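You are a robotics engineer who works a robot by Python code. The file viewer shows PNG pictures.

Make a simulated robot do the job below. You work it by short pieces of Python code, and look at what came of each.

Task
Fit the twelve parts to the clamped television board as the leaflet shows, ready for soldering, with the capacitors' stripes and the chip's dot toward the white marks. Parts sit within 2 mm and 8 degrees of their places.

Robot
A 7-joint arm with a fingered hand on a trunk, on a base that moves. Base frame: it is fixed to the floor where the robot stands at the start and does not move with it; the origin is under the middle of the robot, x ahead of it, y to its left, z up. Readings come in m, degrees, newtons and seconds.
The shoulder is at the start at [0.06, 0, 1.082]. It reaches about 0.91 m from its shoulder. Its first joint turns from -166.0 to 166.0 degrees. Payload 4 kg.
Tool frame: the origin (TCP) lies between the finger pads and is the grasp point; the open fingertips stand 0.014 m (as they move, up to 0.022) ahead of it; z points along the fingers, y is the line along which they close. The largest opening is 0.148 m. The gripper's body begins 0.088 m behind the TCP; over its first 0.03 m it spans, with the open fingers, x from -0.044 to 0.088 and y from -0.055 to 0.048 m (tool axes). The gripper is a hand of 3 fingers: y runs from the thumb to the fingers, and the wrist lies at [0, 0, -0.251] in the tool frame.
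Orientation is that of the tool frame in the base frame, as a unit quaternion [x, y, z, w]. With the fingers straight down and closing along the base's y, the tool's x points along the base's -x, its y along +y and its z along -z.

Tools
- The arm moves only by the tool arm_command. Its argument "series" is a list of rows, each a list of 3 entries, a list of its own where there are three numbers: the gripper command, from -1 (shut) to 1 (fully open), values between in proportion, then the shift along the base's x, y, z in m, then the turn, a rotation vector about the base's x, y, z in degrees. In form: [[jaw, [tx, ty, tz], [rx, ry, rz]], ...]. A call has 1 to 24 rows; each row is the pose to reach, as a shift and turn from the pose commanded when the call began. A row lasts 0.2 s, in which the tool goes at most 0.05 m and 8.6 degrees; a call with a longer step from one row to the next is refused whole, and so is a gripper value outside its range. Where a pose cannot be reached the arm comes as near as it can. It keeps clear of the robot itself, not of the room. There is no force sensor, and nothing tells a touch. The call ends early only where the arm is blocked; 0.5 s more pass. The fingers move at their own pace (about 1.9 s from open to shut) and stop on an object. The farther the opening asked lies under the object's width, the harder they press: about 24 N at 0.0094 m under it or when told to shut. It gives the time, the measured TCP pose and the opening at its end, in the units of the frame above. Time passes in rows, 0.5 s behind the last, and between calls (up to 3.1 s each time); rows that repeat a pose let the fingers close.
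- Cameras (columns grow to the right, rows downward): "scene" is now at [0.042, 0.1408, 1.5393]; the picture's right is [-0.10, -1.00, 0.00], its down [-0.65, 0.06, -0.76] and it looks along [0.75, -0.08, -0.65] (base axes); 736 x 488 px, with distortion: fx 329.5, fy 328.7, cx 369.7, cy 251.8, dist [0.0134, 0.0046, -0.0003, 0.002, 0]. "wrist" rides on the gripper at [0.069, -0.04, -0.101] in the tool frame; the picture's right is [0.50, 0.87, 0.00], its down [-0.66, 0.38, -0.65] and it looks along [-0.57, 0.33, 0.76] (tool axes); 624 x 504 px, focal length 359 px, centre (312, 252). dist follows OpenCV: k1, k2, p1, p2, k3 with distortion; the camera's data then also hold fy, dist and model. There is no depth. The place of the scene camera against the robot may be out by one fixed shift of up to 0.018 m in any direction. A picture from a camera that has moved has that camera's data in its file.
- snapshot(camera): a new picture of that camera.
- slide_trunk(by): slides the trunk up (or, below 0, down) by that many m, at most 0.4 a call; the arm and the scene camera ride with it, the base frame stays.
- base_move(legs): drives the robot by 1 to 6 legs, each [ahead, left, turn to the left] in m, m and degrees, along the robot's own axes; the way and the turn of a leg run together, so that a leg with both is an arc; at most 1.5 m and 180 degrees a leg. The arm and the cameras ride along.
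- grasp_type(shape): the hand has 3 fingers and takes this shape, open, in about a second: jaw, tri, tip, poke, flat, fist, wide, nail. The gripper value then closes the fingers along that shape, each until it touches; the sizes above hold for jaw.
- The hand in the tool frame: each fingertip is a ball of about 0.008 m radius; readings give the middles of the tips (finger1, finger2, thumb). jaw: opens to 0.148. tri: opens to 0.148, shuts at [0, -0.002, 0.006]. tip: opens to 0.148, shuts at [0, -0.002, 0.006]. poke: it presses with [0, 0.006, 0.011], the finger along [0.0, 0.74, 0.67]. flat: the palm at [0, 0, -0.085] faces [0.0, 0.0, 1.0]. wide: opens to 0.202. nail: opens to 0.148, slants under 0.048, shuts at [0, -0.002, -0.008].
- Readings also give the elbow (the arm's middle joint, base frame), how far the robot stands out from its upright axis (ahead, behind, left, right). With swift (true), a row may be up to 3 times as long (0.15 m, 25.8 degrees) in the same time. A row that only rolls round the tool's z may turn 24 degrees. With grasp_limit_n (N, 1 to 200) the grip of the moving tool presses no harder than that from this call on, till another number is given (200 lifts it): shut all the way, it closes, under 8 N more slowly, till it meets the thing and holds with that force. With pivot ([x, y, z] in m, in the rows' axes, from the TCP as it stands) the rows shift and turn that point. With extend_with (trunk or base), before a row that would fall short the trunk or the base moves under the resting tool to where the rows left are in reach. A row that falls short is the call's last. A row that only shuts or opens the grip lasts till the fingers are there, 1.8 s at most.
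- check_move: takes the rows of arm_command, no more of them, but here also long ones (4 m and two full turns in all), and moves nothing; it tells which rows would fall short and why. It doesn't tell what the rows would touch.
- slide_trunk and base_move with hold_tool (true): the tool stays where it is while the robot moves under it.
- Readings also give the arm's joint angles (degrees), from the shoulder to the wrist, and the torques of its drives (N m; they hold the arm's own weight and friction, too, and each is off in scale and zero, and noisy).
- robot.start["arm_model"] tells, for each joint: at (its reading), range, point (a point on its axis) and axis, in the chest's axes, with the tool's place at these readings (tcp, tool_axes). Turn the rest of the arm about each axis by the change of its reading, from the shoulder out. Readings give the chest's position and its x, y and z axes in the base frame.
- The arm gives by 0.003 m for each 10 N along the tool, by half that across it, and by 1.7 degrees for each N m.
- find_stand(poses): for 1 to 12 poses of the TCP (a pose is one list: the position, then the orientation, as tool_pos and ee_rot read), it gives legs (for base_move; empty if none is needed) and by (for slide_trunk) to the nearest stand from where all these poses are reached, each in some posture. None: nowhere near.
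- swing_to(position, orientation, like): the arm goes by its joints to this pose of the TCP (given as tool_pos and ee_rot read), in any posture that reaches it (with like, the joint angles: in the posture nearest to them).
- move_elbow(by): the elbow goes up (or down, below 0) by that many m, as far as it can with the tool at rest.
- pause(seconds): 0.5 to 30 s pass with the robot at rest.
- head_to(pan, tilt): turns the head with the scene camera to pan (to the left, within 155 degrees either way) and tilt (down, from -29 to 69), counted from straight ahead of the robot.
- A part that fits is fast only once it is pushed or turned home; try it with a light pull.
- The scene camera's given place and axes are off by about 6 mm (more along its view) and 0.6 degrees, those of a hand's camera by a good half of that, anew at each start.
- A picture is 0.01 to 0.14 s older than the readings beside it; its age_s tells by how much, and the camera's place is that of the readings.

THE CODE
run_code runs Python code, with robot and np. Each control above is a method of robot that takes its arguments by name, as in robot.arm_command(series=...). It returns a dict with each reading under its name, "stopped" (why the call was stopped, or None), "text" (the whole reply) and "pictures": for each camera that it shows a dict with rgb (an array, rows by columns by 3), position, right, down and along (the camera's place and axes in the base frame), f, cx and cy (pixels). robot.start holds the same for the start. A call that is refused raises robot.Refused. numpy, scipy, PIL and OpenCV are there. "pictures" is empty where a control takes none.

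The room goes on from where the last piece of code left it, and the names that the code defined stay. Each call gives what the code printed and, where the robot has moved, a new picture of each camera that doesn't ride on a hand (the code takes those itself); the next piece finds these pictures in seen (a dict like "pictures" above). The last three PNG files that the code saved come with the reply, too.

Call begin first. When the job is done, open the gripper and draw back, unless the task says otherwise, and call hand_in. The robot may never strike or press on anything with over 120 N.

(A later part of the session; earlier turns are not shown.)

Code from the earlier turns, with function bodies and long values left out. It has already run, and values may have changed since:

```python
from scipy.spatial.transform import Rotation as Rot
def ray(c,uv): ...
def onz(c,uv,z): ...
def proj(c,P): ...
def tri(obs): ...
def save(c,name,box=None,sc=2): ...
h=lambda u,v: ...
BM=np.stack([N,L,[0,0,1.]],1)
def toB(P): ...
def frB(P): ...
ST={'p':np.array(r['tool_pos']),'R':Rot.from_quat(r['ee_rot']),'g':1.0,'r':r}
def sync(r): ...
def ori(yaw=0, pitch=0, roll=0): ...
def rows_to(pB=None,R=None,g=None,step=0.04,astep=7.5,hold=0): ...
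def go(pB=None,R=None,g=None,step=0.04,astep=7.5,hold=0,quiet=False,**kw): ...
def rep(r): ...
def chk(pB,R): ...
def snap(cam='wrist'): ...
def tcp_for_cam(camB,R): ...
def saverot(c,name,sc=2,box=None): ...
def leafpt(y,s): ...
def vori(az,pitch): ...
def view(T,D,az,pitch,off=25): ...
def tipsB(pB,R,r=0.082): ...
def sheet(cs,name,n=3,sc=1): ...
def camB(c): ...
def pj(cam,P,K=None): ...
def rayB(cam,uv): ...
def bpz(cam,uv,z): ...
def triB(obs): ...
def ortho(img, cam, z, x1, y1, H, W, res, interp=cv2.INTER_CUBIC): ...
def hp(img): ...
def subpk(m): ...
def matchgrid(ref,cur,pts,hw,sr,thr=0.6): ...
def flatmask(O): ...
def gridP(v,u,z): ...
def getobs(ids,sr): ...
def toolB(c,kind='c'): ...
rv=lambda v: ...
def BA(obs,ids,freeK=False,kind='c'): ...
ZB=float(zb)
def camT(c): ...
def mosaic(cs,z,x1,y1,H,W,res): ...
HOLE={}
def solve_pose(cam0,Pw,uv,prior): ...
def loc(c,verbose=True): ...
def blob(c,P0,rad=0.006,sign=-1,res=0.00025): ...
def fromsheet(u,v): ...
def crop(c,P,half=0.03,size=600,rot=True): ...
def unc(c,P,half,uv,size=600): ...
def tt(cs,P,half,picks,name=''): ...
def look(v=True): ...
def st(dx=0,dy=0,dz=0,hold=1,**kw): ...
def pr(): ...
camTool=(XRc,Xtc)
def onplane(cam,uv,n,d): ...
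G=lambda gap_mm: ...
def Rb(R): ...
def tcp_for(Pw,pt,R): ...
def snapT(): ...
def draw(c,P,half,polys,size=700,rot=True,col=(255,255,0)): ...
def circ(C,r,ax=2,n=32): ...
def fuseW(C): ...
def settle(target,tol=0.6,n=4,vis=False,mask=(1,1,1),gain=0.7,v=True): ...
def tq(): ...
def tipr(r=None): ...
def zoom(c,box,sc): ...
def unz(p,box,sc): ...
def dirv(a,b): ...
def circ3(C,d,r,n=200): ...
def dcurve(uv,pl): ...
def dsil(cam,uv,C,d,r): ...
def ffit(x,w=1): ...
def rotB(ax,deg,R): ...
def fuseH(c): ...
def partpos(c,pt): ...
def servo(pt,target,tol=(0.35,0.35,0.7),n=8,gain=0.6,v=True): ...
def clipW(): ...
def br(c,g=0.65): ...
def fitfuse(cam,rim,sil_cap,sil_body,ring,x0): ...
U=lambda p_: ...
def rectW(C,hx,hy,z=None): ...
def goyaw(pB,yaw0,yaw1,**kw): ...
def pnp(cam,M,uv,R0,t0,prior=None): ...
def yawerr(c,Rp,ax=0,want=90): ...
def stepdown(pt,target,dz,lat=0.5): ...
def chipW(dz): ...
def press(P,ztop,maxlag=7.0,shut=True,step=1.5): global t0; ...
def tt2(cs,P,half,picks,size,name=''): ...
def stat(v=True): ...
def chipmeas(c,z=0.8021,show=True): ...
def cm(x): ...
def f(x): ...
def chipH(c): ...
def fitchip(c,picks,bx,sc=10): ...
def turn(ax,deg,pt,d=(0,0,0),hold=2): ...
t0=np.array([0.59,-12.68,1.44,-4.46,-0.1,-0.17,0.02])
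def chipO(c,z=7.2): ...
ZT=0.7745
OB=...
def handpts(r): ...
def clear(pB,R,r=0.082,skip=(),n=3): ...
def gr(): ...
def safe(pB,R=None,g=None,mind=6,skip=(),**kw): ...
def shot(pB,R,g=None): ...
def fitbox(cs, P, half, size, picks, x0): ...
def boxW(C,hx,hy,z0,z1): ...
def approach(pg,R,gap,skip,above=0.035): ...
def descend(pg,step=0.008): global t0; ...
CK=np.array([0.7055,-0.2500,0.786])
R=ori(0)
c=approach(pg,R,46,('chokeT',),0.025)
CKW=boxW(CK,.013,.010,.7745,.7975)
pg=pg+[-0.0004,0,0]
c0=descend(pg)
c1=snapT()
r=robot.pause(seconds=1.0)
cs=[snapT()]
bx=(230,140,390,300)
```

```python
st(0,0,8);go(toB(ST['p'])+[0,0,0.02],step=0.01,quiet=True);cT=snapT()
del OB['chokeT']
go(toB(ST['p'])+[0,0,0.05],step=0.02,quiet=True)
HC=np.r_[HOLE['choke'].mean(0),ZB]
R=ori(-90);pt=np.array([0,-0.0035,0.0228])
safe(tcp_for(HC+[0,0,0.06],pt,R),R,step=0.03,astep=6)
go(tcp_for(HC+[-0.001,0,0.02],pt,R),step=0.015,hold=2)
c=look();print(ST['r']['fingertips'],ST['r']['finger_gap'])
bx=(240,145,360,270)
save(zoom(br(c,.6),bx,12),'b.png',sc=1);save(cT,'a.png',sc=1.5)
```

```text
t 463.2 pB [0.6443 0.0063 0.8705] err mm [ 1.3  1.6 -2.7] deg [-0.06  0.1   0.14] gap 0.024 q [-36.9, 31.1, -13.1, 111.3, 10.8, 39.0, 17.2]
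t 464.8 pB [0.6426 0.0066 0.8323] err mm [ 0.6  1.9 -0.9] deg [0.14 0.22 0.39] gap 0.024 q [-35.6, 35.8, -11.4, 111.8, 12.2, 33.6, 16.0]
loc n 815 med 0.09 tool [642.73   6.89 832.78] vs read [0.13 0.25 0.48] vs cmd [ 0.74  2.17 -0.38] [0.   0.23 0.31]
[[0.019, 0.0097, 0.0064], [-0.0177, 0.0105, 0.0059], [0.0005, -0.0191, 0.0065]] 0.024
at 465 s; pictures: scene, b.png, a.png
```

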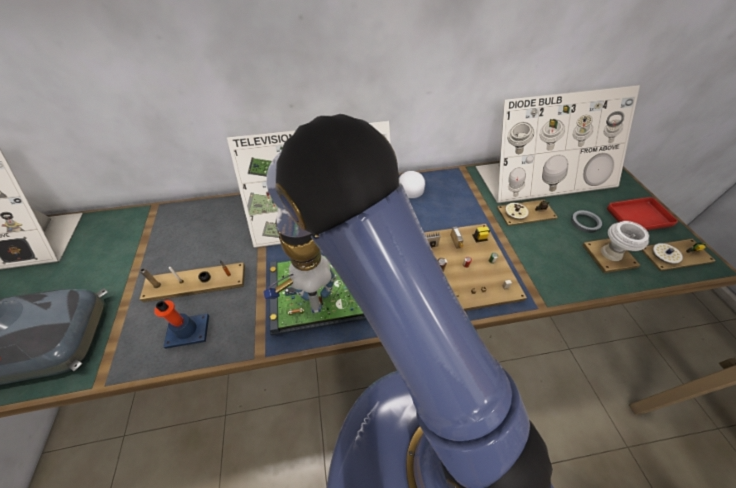

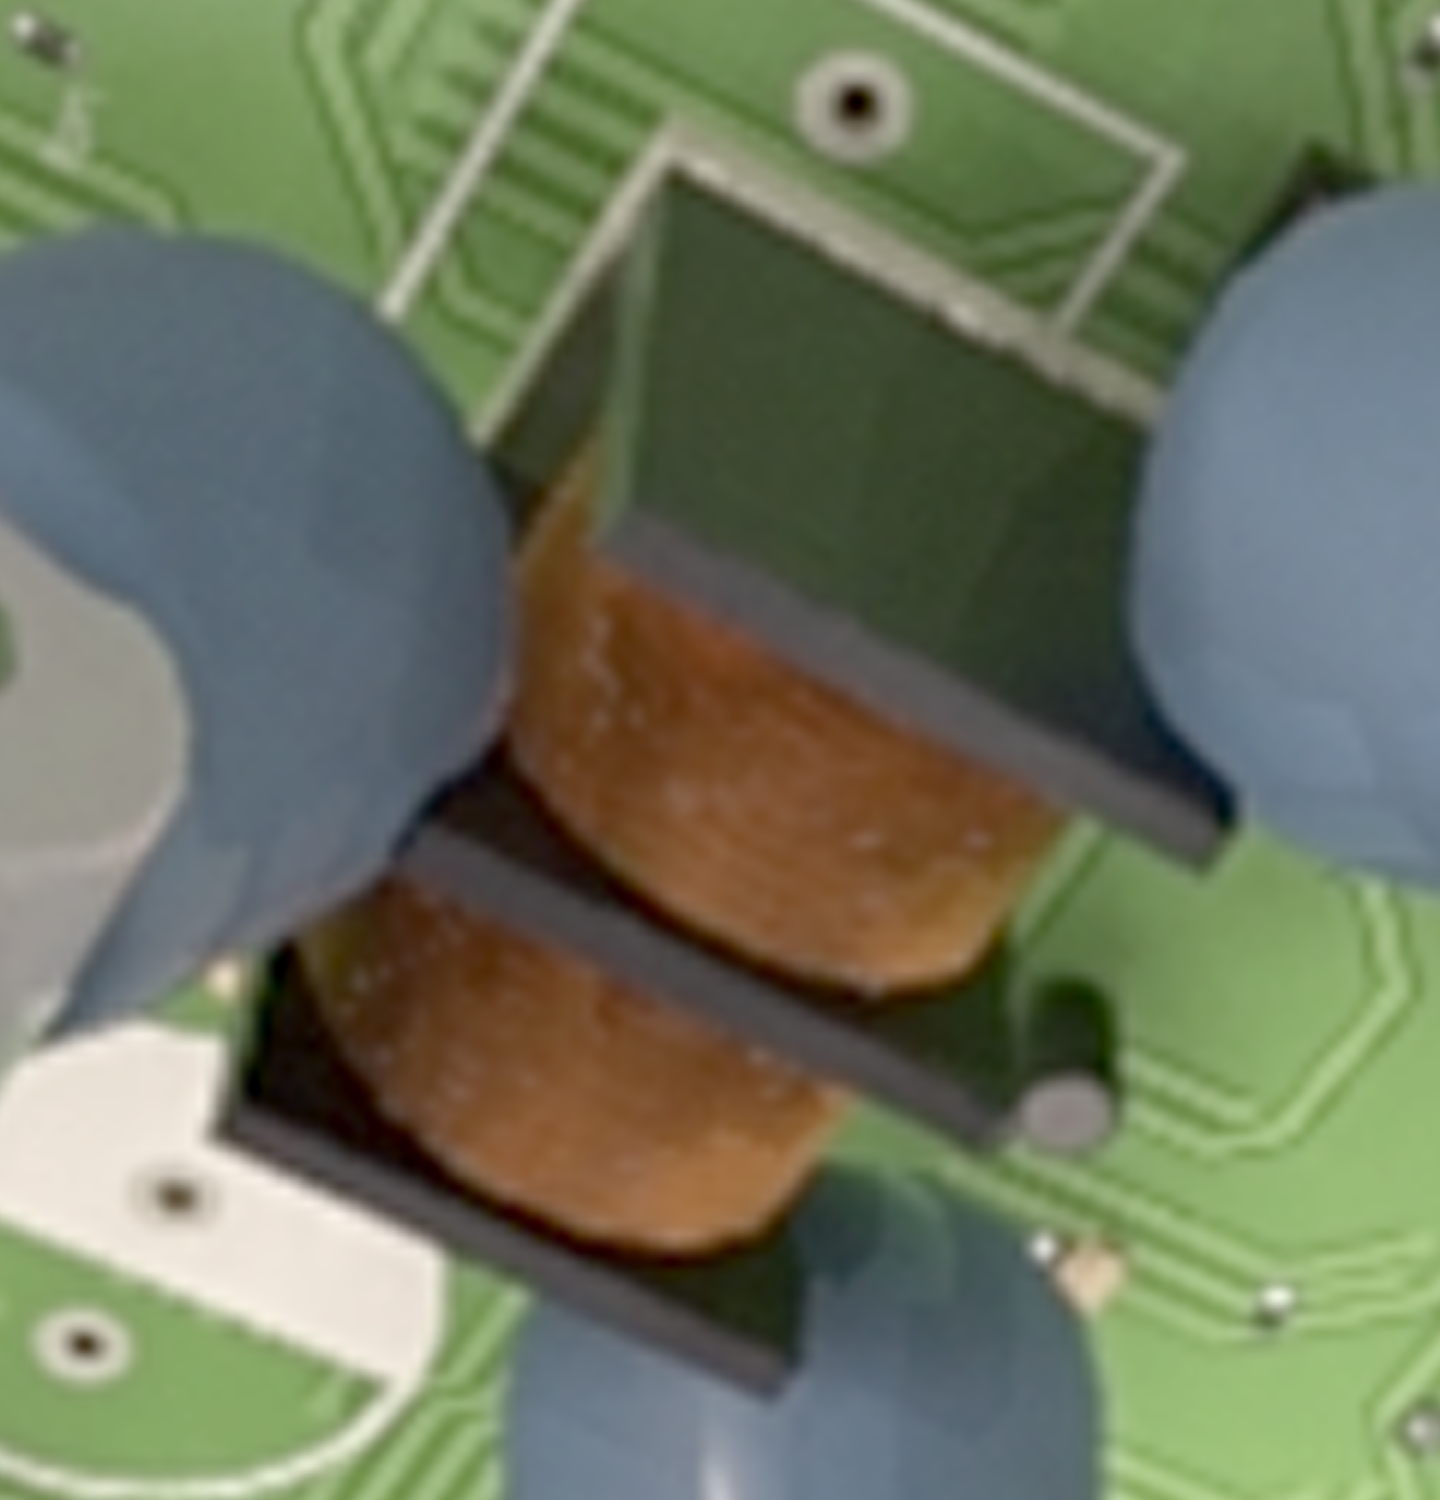

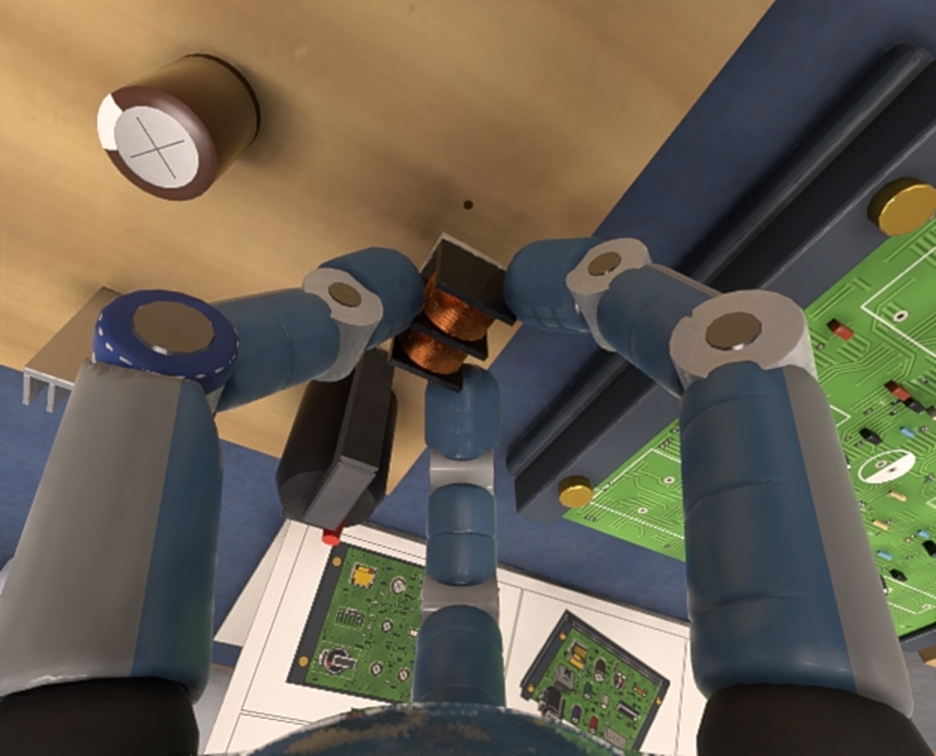

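```python
M=[(13,-10,-23),(11,-10,-23),(13,10,-23),(11,10,-23),(-13,-10,-23),(-13,10,-23),(-11,10,-23),(1,10,-23),(-1,10,-23),(13,-10,0)]
uv=unz([(632,512),(603,553),(1237,822),(1207,878),(207,1138),(773,1403),(803,1360),(1017,1112),(988,1160),(675,115)],bx,12)
PR,Pt=pnp(camTool,M,uv,np.eye(3),pt)
print('grasp: tool z',toB(c1['tp'])[2],' base in tool',(toB(c1['tp'])[2]-ZT)*1000)
print((pj(camTool,np.array(M)/1000@PR.T+Pt)-uv).round(1).tolist())
```

```text
pos [-0.14 -2.94 22.1 ] rot [-0.5  0.3  1.8] res 0.75 sd [0.3 0.3 0.2] [0.21 0.14 0.25]
grasp: tool z 0.797  base in tool 22.500000000000075
[[0.2, -0.7], [-0.4, 0.4], [0.7, 0.7], [-0.1, 0.1], [0.1, 0.1], [0.2, -0.2], [0.4, 0.1], [-0.1, -0.2], [-0.7, -0.5], [-0.1, 0.2]]
at 465 s; pictures: none, as the robot has not moved
```

```python
import inspect
R=Rot.from_matrix(BM@Rb(ori(-90))@PR.T)
c=look();print(c['tool'][1]*1000, partpos(c,Pt)*1000)
print((Rot.from_matrix(c['tool'][0]@PR@Rb(ori(-90)).T)).as_rotvec(degrees=True))
off=toB(ST['p'])-c['tool'][1]
go(tcp_for(HC+[0,0,0.009],Pt,R)+off,R,step=0.01,hold=2,quiet=True)
c=servo(Pt,HC+[0,0,0.008],tol=(.3,.3,.7))
print((Rot.from_matrix(c['tool'][0]@PR@Rb(ori(-90)).T)).as_rotvec(degrees=True))
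def partpolys(c,PRm,Ptm,polys):
    Rw=c['tool'][0]@PRm;tw=partpos(c,Ptm)
    return [np.array(p,float)/1000@Rw.T+tw for p in polys]
def boxM(hx,hy,z0,z1,cx=0,cy=0):
    return [np.array(p)*1000 for p in boxW([cx/1000,cy/1000,0],hx/1000,hy/1000,z0/1000,z1/1000)]
pl=partpolys(c,PR,Pt,boxM(13,10,0,-23)+[[[10,0,0],[10,0,4]],[[-10,0,0],[-10,0,4]]])+[[np.r_[h,ZB]] for h in HOLE['choke']]
im=draw(br(c),HC+[0,0,0.012],0.03,pl,800)
sheet([crop(br(c),HC+[0,0,0.012],0.03,800)[0],im],'a.png',2)
```

```text
loc n 816 med 0.08 tool [642.73   6.89 832.78] vs read [0.13 0.25 0.48] vs cmd [ 0.74  2.17 -0.38] [0.   0.23 0.31]
[642.729    6.891  832.7775] [639.7046   6.7363 810.6846]
[ 0.2846 -0.2266 -1.4896]
servo 7 err [-0.21 -0.45 -0.33] ok True tq [0.73, -11.37, -0.11, -4.46, -0.02, 0.14, 0.01] gap 0.0233
[ 0.2539 -0.1786 -0.1167]
at 470 s; pictures: scene, a.png
```

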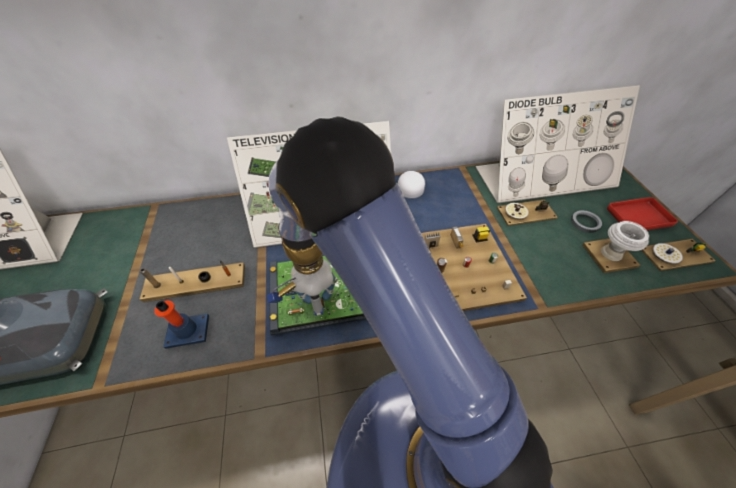

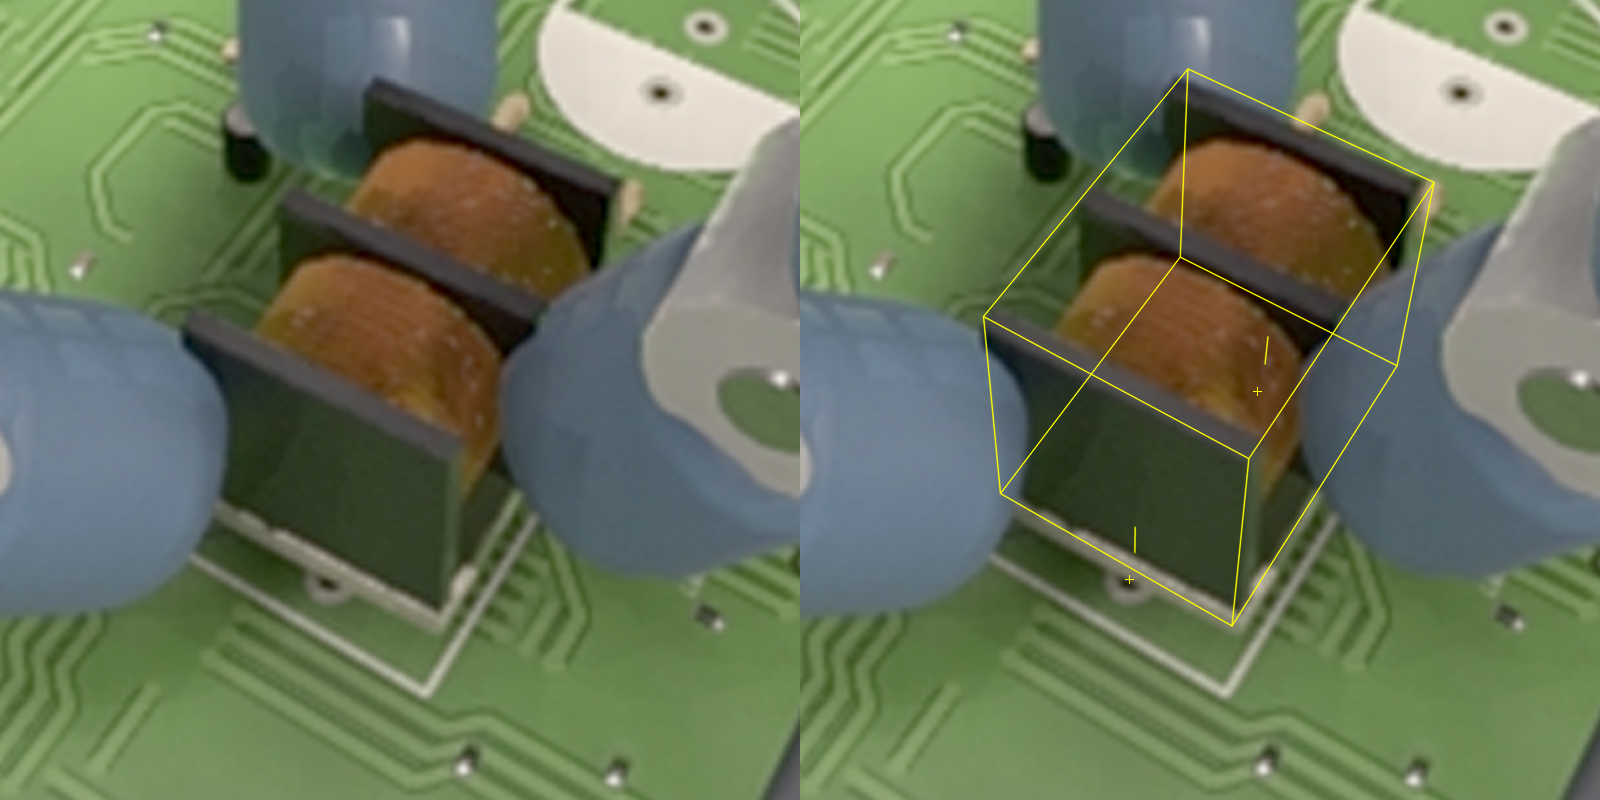

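```python
uvc=pj(c['cam'],HC+[0,0,0.018]);print(uvc)
box=(int(uvc[0]-60),int(uvc[1]-65),int(uvc[0]+60),int(uvc[1]+65));print(box)
save(zoom(br(c,0.55),box,9),'a.png',sc=1)
```

```text
[301.7213 206.6452]
(241, 141, 361, 271)
at 470 s; pictures: a.png
```

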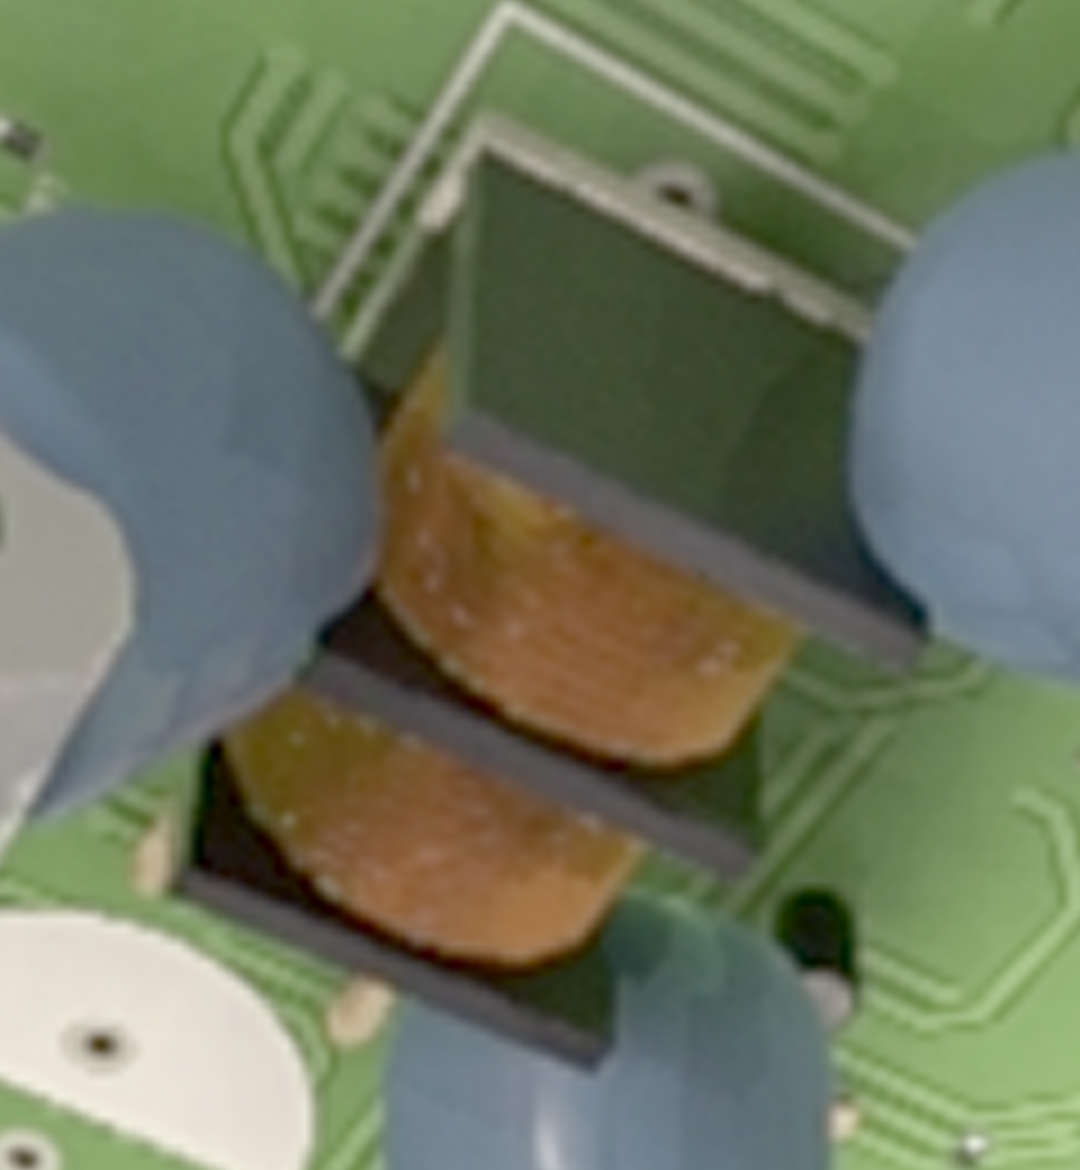

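```python
t0=np.array(tq())
for k in range(6):
    c=stepdown(Pt,HC,-1.0)
pl=partpolys(c,PR,Pt,boxM(13,10,0,-2)+boxM(12.2,10,-2,-23))+[[np.r_[h,ZB]] for h in HOLE['choke']]
sheet([crop(br(c),HC+[0,0,0.012],0.03,800)[0],draw(br(c),HC+[0,0,0.012],0.03,pl,800)],'a.png',2)
```

```text
part [-0.07 -0.35  6.26] lag [1.4 0.3 0.7] dq [-0.2 -0.  -0.   0.2  0.  -0.1] (array([21.3, 19.9, 19.1]), array([5.8, 6. , 6.5]), 0.0233)
part [-0.04 -0.27  5.1 ] lag [1.4 0.2 0.5] dq [-0.   0.   0.1  0.3  0.  -0. ] (array([21.3, 19.9, 19.1]), array([5.8, 6. , 6.5]), 0.0233)
part [ 0.01 -0.28  4.66] lag [1.5 0.1 1.1] dq [-0.   0.8  0.4  0.5  0.1 -0. ] (array([20.9, 19.9, 19.1]), array([5.8, 6. , 6.5]), 0.0233)
part [-0.36  0.28  4.7 ] lag [1.1 0.5 2.1] dq [-1.2  1.   0.9  1.1  0.3  0. ] (array([20.9, 19.9, 19.1]), array([5.8, 6. , 6.5]), 0.0234)
part [-0.04  0.04  4.3 ] lag [1.2 0.4 2.7] dq [-0.5  1.7  1.   1.2  0.3 -0. ] (array([20.9, 19.9, 18.5]), array([5.8, 6. , 5.9]), 0.0232)
part [0.19 0.08 0.86] lag [1.5 0.5 0.3] dq [-0.7  0.3  0.1  0.4  0.1 -0.2] (array([20.9, 19.9, 18.5]), array([5.8, 6. , 5.9]), 0.023)
at 473 s; pictures: scene, a.png
```

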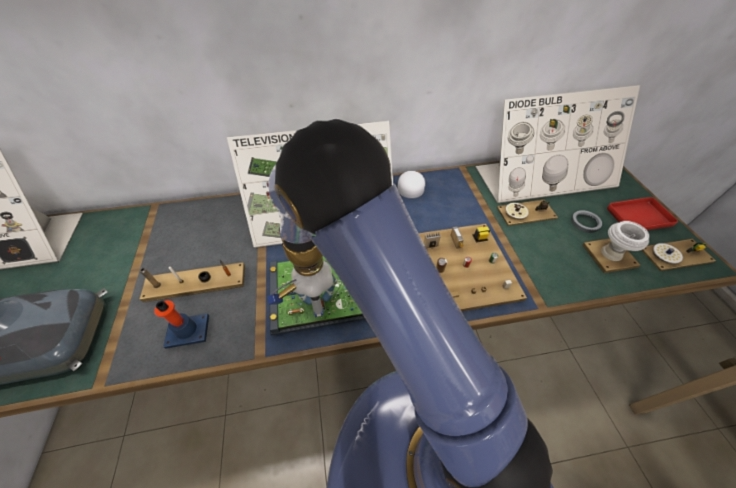

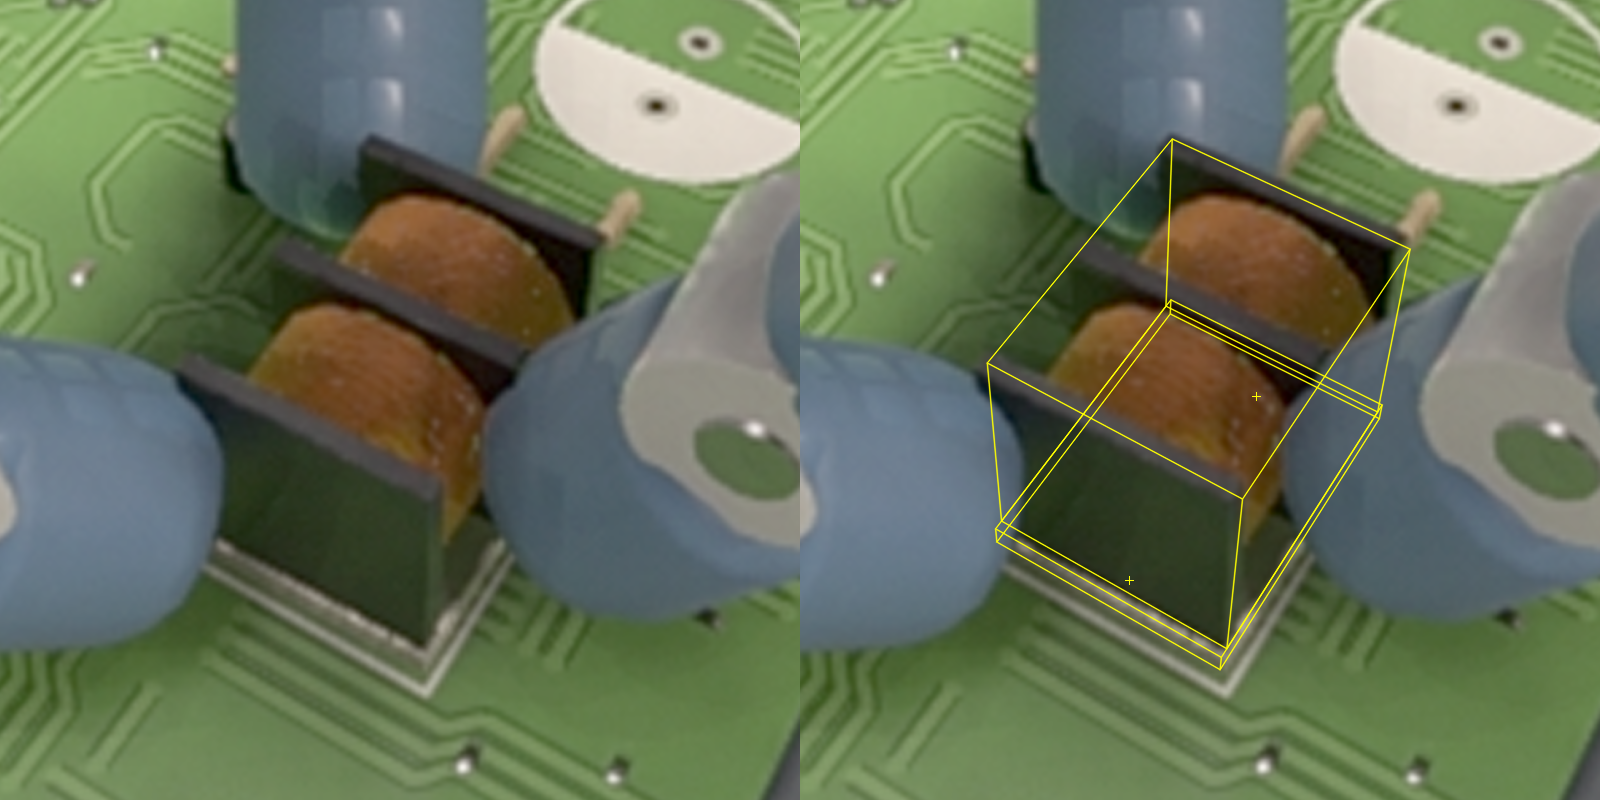

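```python
for k in range(4):
    c=stepdown(Pt,HC,-1.0,lat=0.2)
pl=partpolys(c,PR,Pt,boxM(13,10,0,-2)+boxM(12.2,10,-2,-23))+[[np.r_[h,ZB]] for h in HOLE['choke']]
sheet([crop(br(c),HC+[0,0,0.012],0.03,800)[0],draw(br(c),HC+[0,0,0.012],0.03,pl,800)],'a.png',2)
```

```text
part [0.14 0.07 0.02] lag [1.4 0.5 0.5] dq [-0.4  0.1  0.   0.6  0.1 -0.1] (array([20.9, 19.9, 18.7]), array([5.8, 6. , 6.1]), 0.023)
part [ 0.13 -0.12 -0.13] lag [1.4 0.3 1.3] dq [-0.4  0.5  0.4  0.8  0.1 -0.4] (array([20.9, 19.9, 18.7]), array([5.8, 6. , 6.1]), 0.023)
part [ 0.14 -0.37 -0.44] lag [ 1.4 -0.   2. ] dq [-0.8  1.7  0.9  1.7  0.2  0.2] (array([20.9, 19.9, 18.7]), array([5.8, 6. , 6.1]), 0.0233)
part [ 0.03 -0.2  -1.04] lag [1.3 0.1 2.4] dq [-0.3  2.5  1.2  2.   0.3  0.3] (array([20.9, 19.8, 18.1]), array([5.8, 4.9, 6.6]), 0.0244)
at 475 s; pictures: scene, a.png
```

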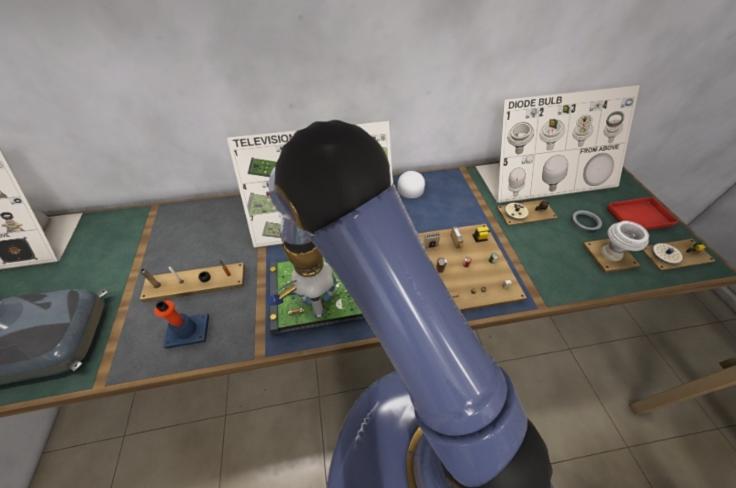

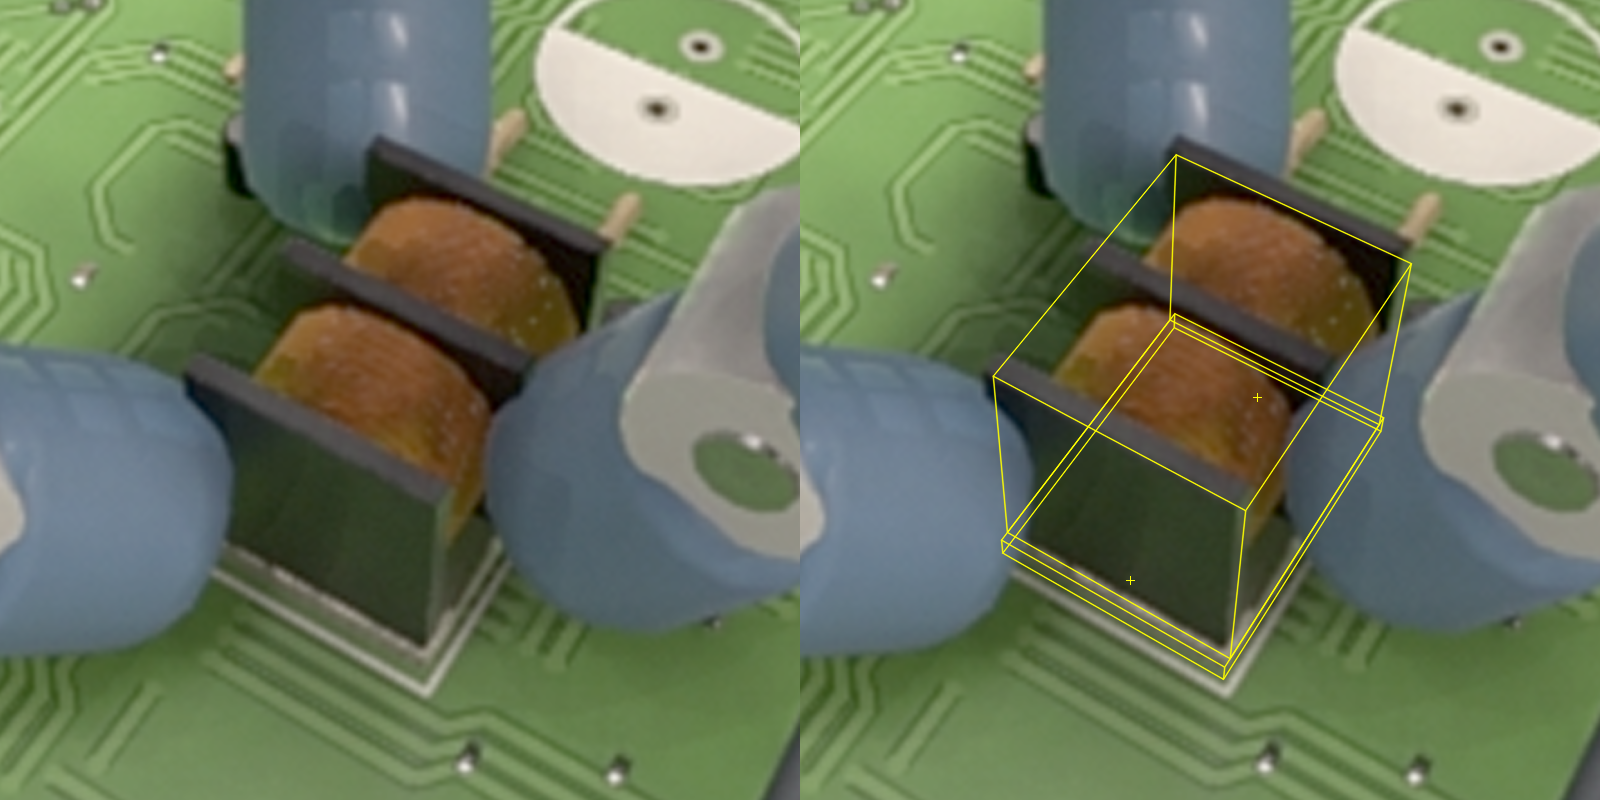

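```python
st(0,0,1.5)
go(g=G(36),hold=5,quiet=True)
c=look();a0=crop(br(c),HC+[0,0,0.012],0.03,600)[0]
go(toB(ST['p'])+[0,0,0.05],step=0.012,quiet=True)
OB['choke']=(HC[0],HC[1],0.010,0.013,ZB+0.0235)
go(g=G(110),hold=3,quiet=True)
cs=[];ims=[]
for az,pi in [(-60,15),(0,15),(-130,10)]:
    p,R=view(HC+[0,0,0.008],0.16,az,pi);print(clear(p,R,gr()),p)
```

```text
loc n 774 med 0.08 tool [641.88   5.11 810.71] vs read [0.78 0.27 0.61] vs cmd [0.73 0.44 0.2 ] [ 0.25 -0.19 -0.12]
[(24.4, 'chip'), (30.2, 'board'), (33.4, 'fuse')] [0.6398 0.0045 0.844 ]
[(24.7, 'fuse'), (30.2, 'board'), (34.4, 'c8')] [0.6398 0.0049 0.844 ]
[(25.0, 'fuse'), (32.6, 'board'), (33.7, 'c4')] [0.6368 0.0013 0.8438]
at 481 s; pictures: scene
```

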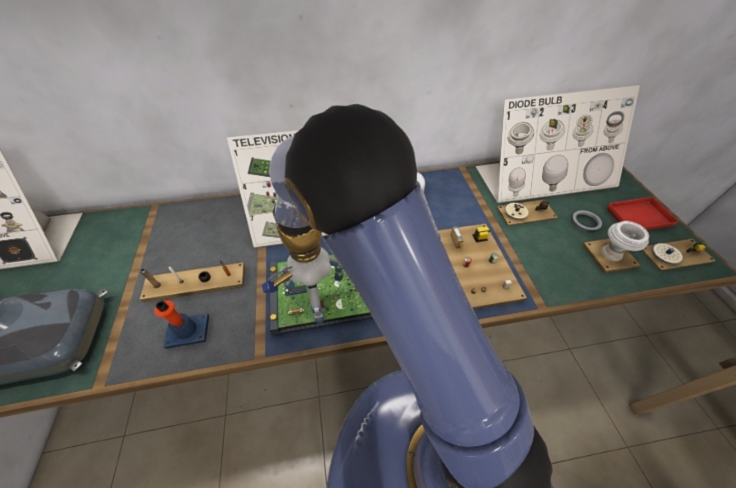

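```python
def vshots(T,views,D=0.16,vis=True):
    cs=[]
    for az,pi in views:
        p,R=view(T,D,az,pi);safe(p,R,hold=2,quiet=True,mind=8);cs.append(look() if vis else snapT())
    return cs
cs=vshots(HC+[0,0,0.008],[(-130,15),(-60,20),(10,20)])
pl=boxW(HC,0.010,0.013,ZB,ZB+0.002)+boxW(HC,0.010,0.0122,ZB+0.002,ZB+0.023)
sheet([crop(br(c),HC+[0,0,0.01],0.026,600)[0] for c in cs]+[draw(br(c),HC+[0,0,0.01],0.026,pl,600) for c in cs],'a.png',3)
```

```text
loc n 514 med 0.09 tool [640.19   4.26 843.76] vs read [-0.67 -0.13  0.46] vs cmd [ 0.8  -0.12 -0.26] [ 0.03  0.09 -0.2 ]
loc n 679 med 0.09 tool [639.22   8.65 843.57] vs read [ 0.76  0.64 -0.63] vs cmd [ 1.43  0.7  -0.3 ] [-0.21  0.31 -0.07]
loc n 626 med 0.09 tool [637.23   4.94 844.52] vs read [-0.29 -0.18  0.12] vs cmd [1.35 0.72 0.66] [-0.13  0.03  0.07]
at 489 s; pictures: scene, a.png
```

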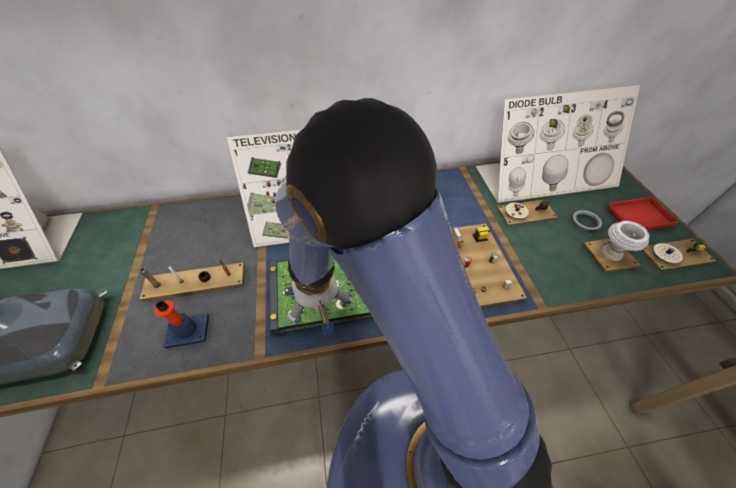

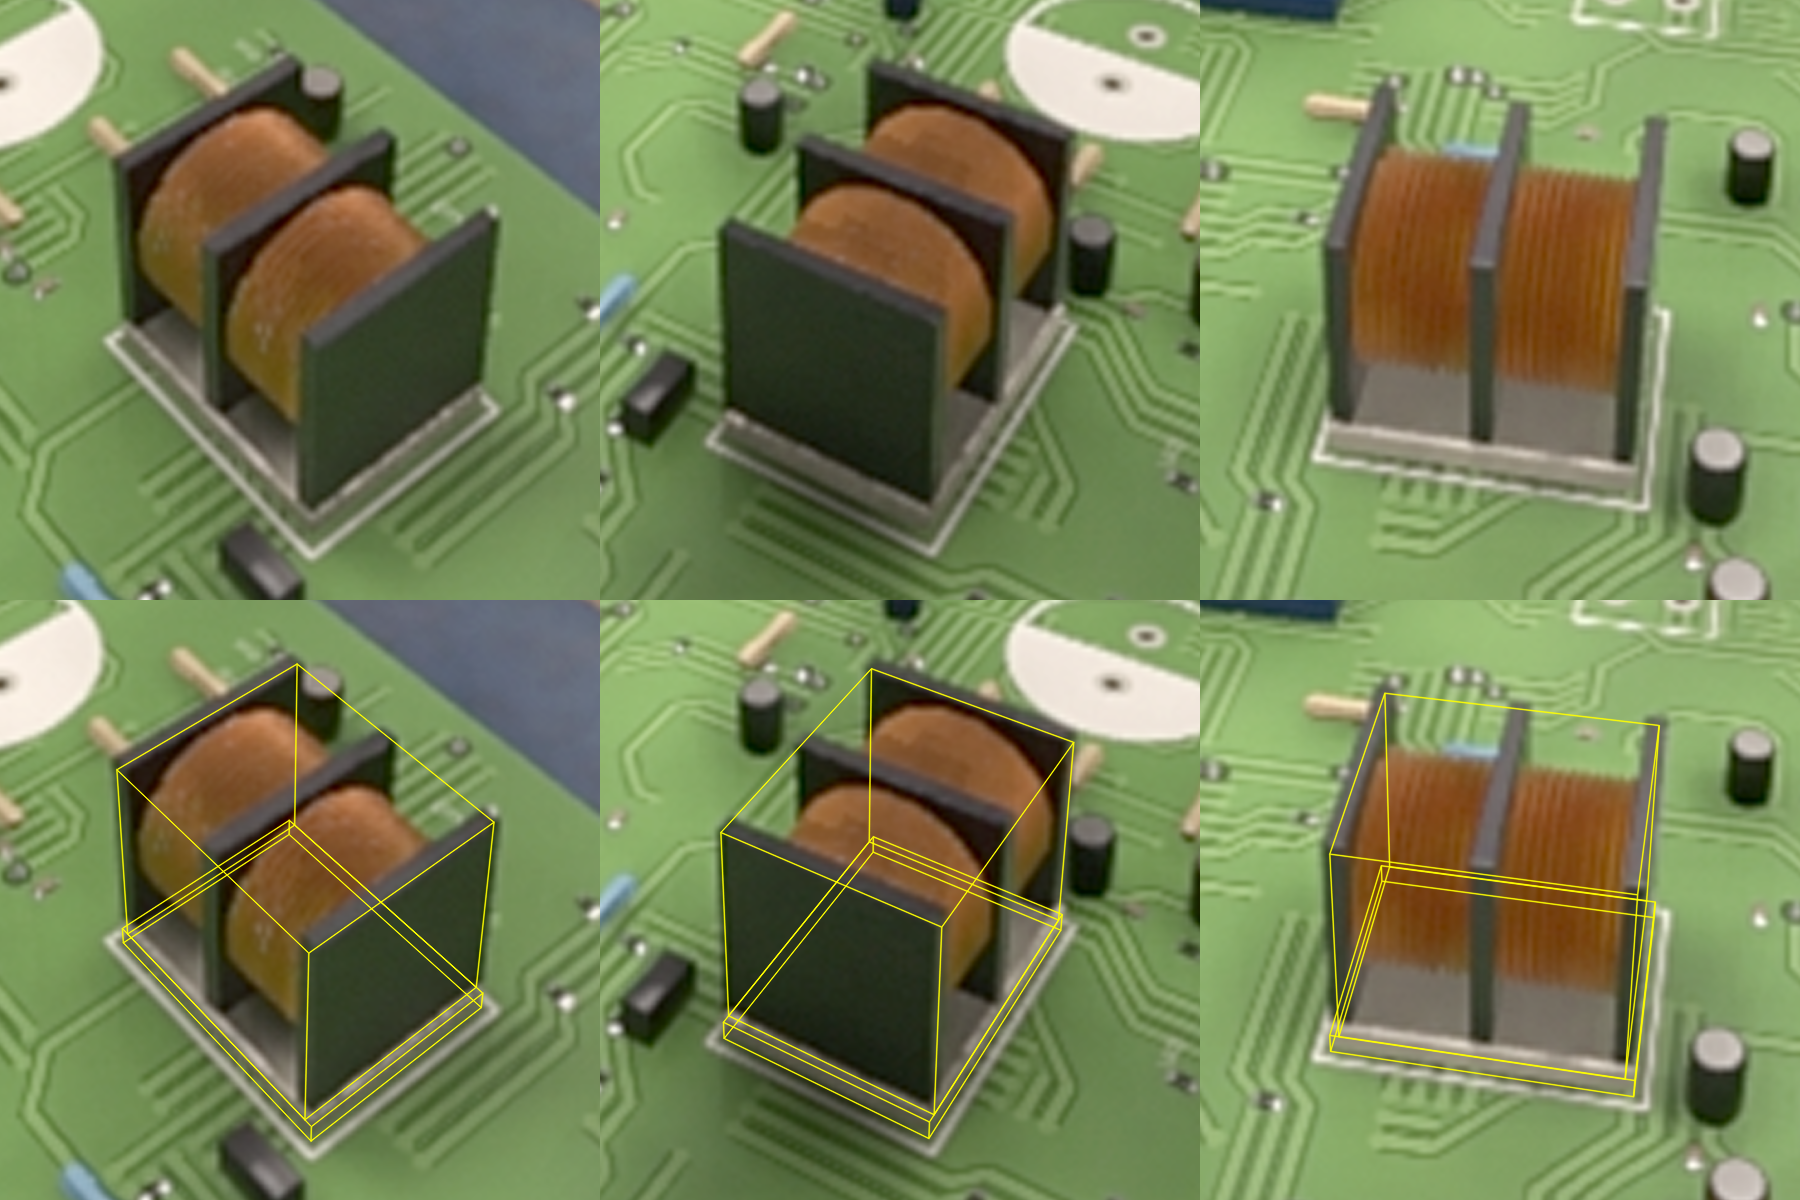

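```python
safe(HC+[0,0,0.065],ori(-60),quiet=True)
safe(HC+[0,0,0.065],ori(-90),quiet=True)
c=press(HC,ZB+0.024,maxlag=6)
sheet([crop(br(c),HC+[0,0,0.012],0.03,700)[0]],'a.png',1)
```

```text
servo 3 err [-0.47 -0.01  0.46] ok True tq [0.69, -11.05, 0.78, -4.16, 0.0, 0.08, -0.01] gap 0.0002
tipz 815.42 xy [-0.4  0.2] lag 0.1 dq2 0.3 True
tipz 814.65 xy [0.1 0. ] lag 0.8 dq2 1.1 True
tipz 814.58 xy [ 0.1 -0. ] lag 2.3 dq2 1.7 True
tipz 814.52 xy [-0.2 -0.1] lag 3.7 dq2 2.7 True
tipz 814.37 xy [-0.2 -0.2] lag 5.0 dq2 4.4 True
tipz 814.28 xy [ 0.  -0.2] lag 6.5 dq2 5.1 True
at 504 s; pictures: scene, a.png
```

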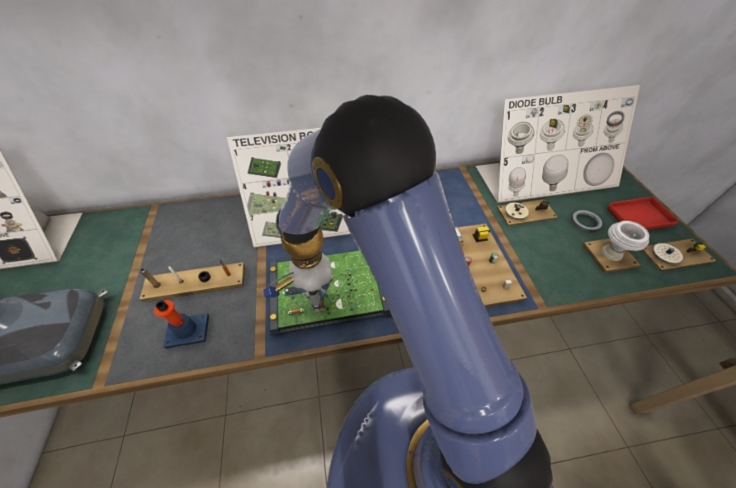

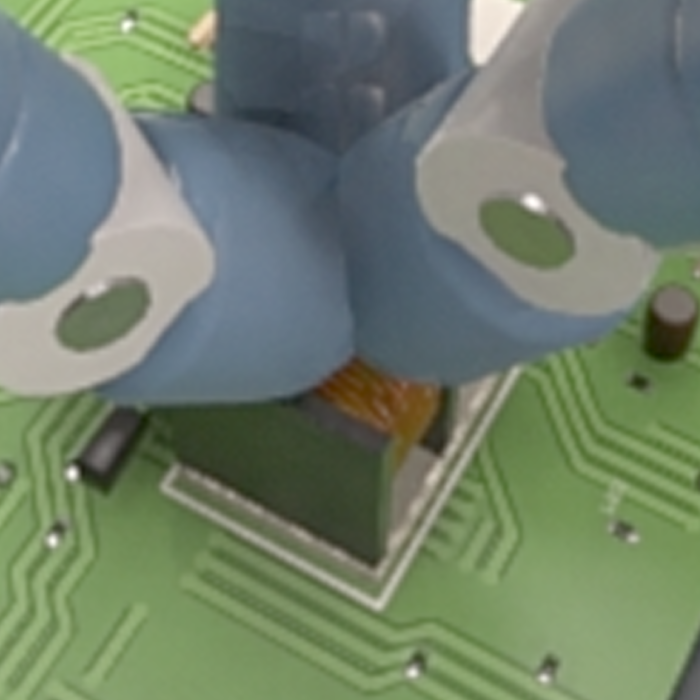

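```python
OB['choke']=(HC[0],HC[1],0.010,0.013,ZB+0.024)
go(toB(ST['p'])+[0,0,0.05],step=0.02,quiet=True)
BX=np.array([0.6204,-0.4722,0.788])
safe(np.array([0.62,-0.25,0.89]),ori(-90),G(110),quiet=True)
safe(np.array([0.62,-0.47,0.87]),ori(-90),G(110),quiet=True)
cs=vshots(BX,[(-120,20),(-55,25),(20,25)],D=0.15,vis=False)
pl=boxW(BX,0.005,0.007,0.7765,0.7995)
sheet([crop(br(c,0.8),BX,0.022,600)[0] for c in cs]+[draw(br(c,0.8),BX,0.022,pl,600,col=(255,0,0)) for c in cs],'a.png',3)
```

```text
at 516 s; pictures: scene, a.png
```

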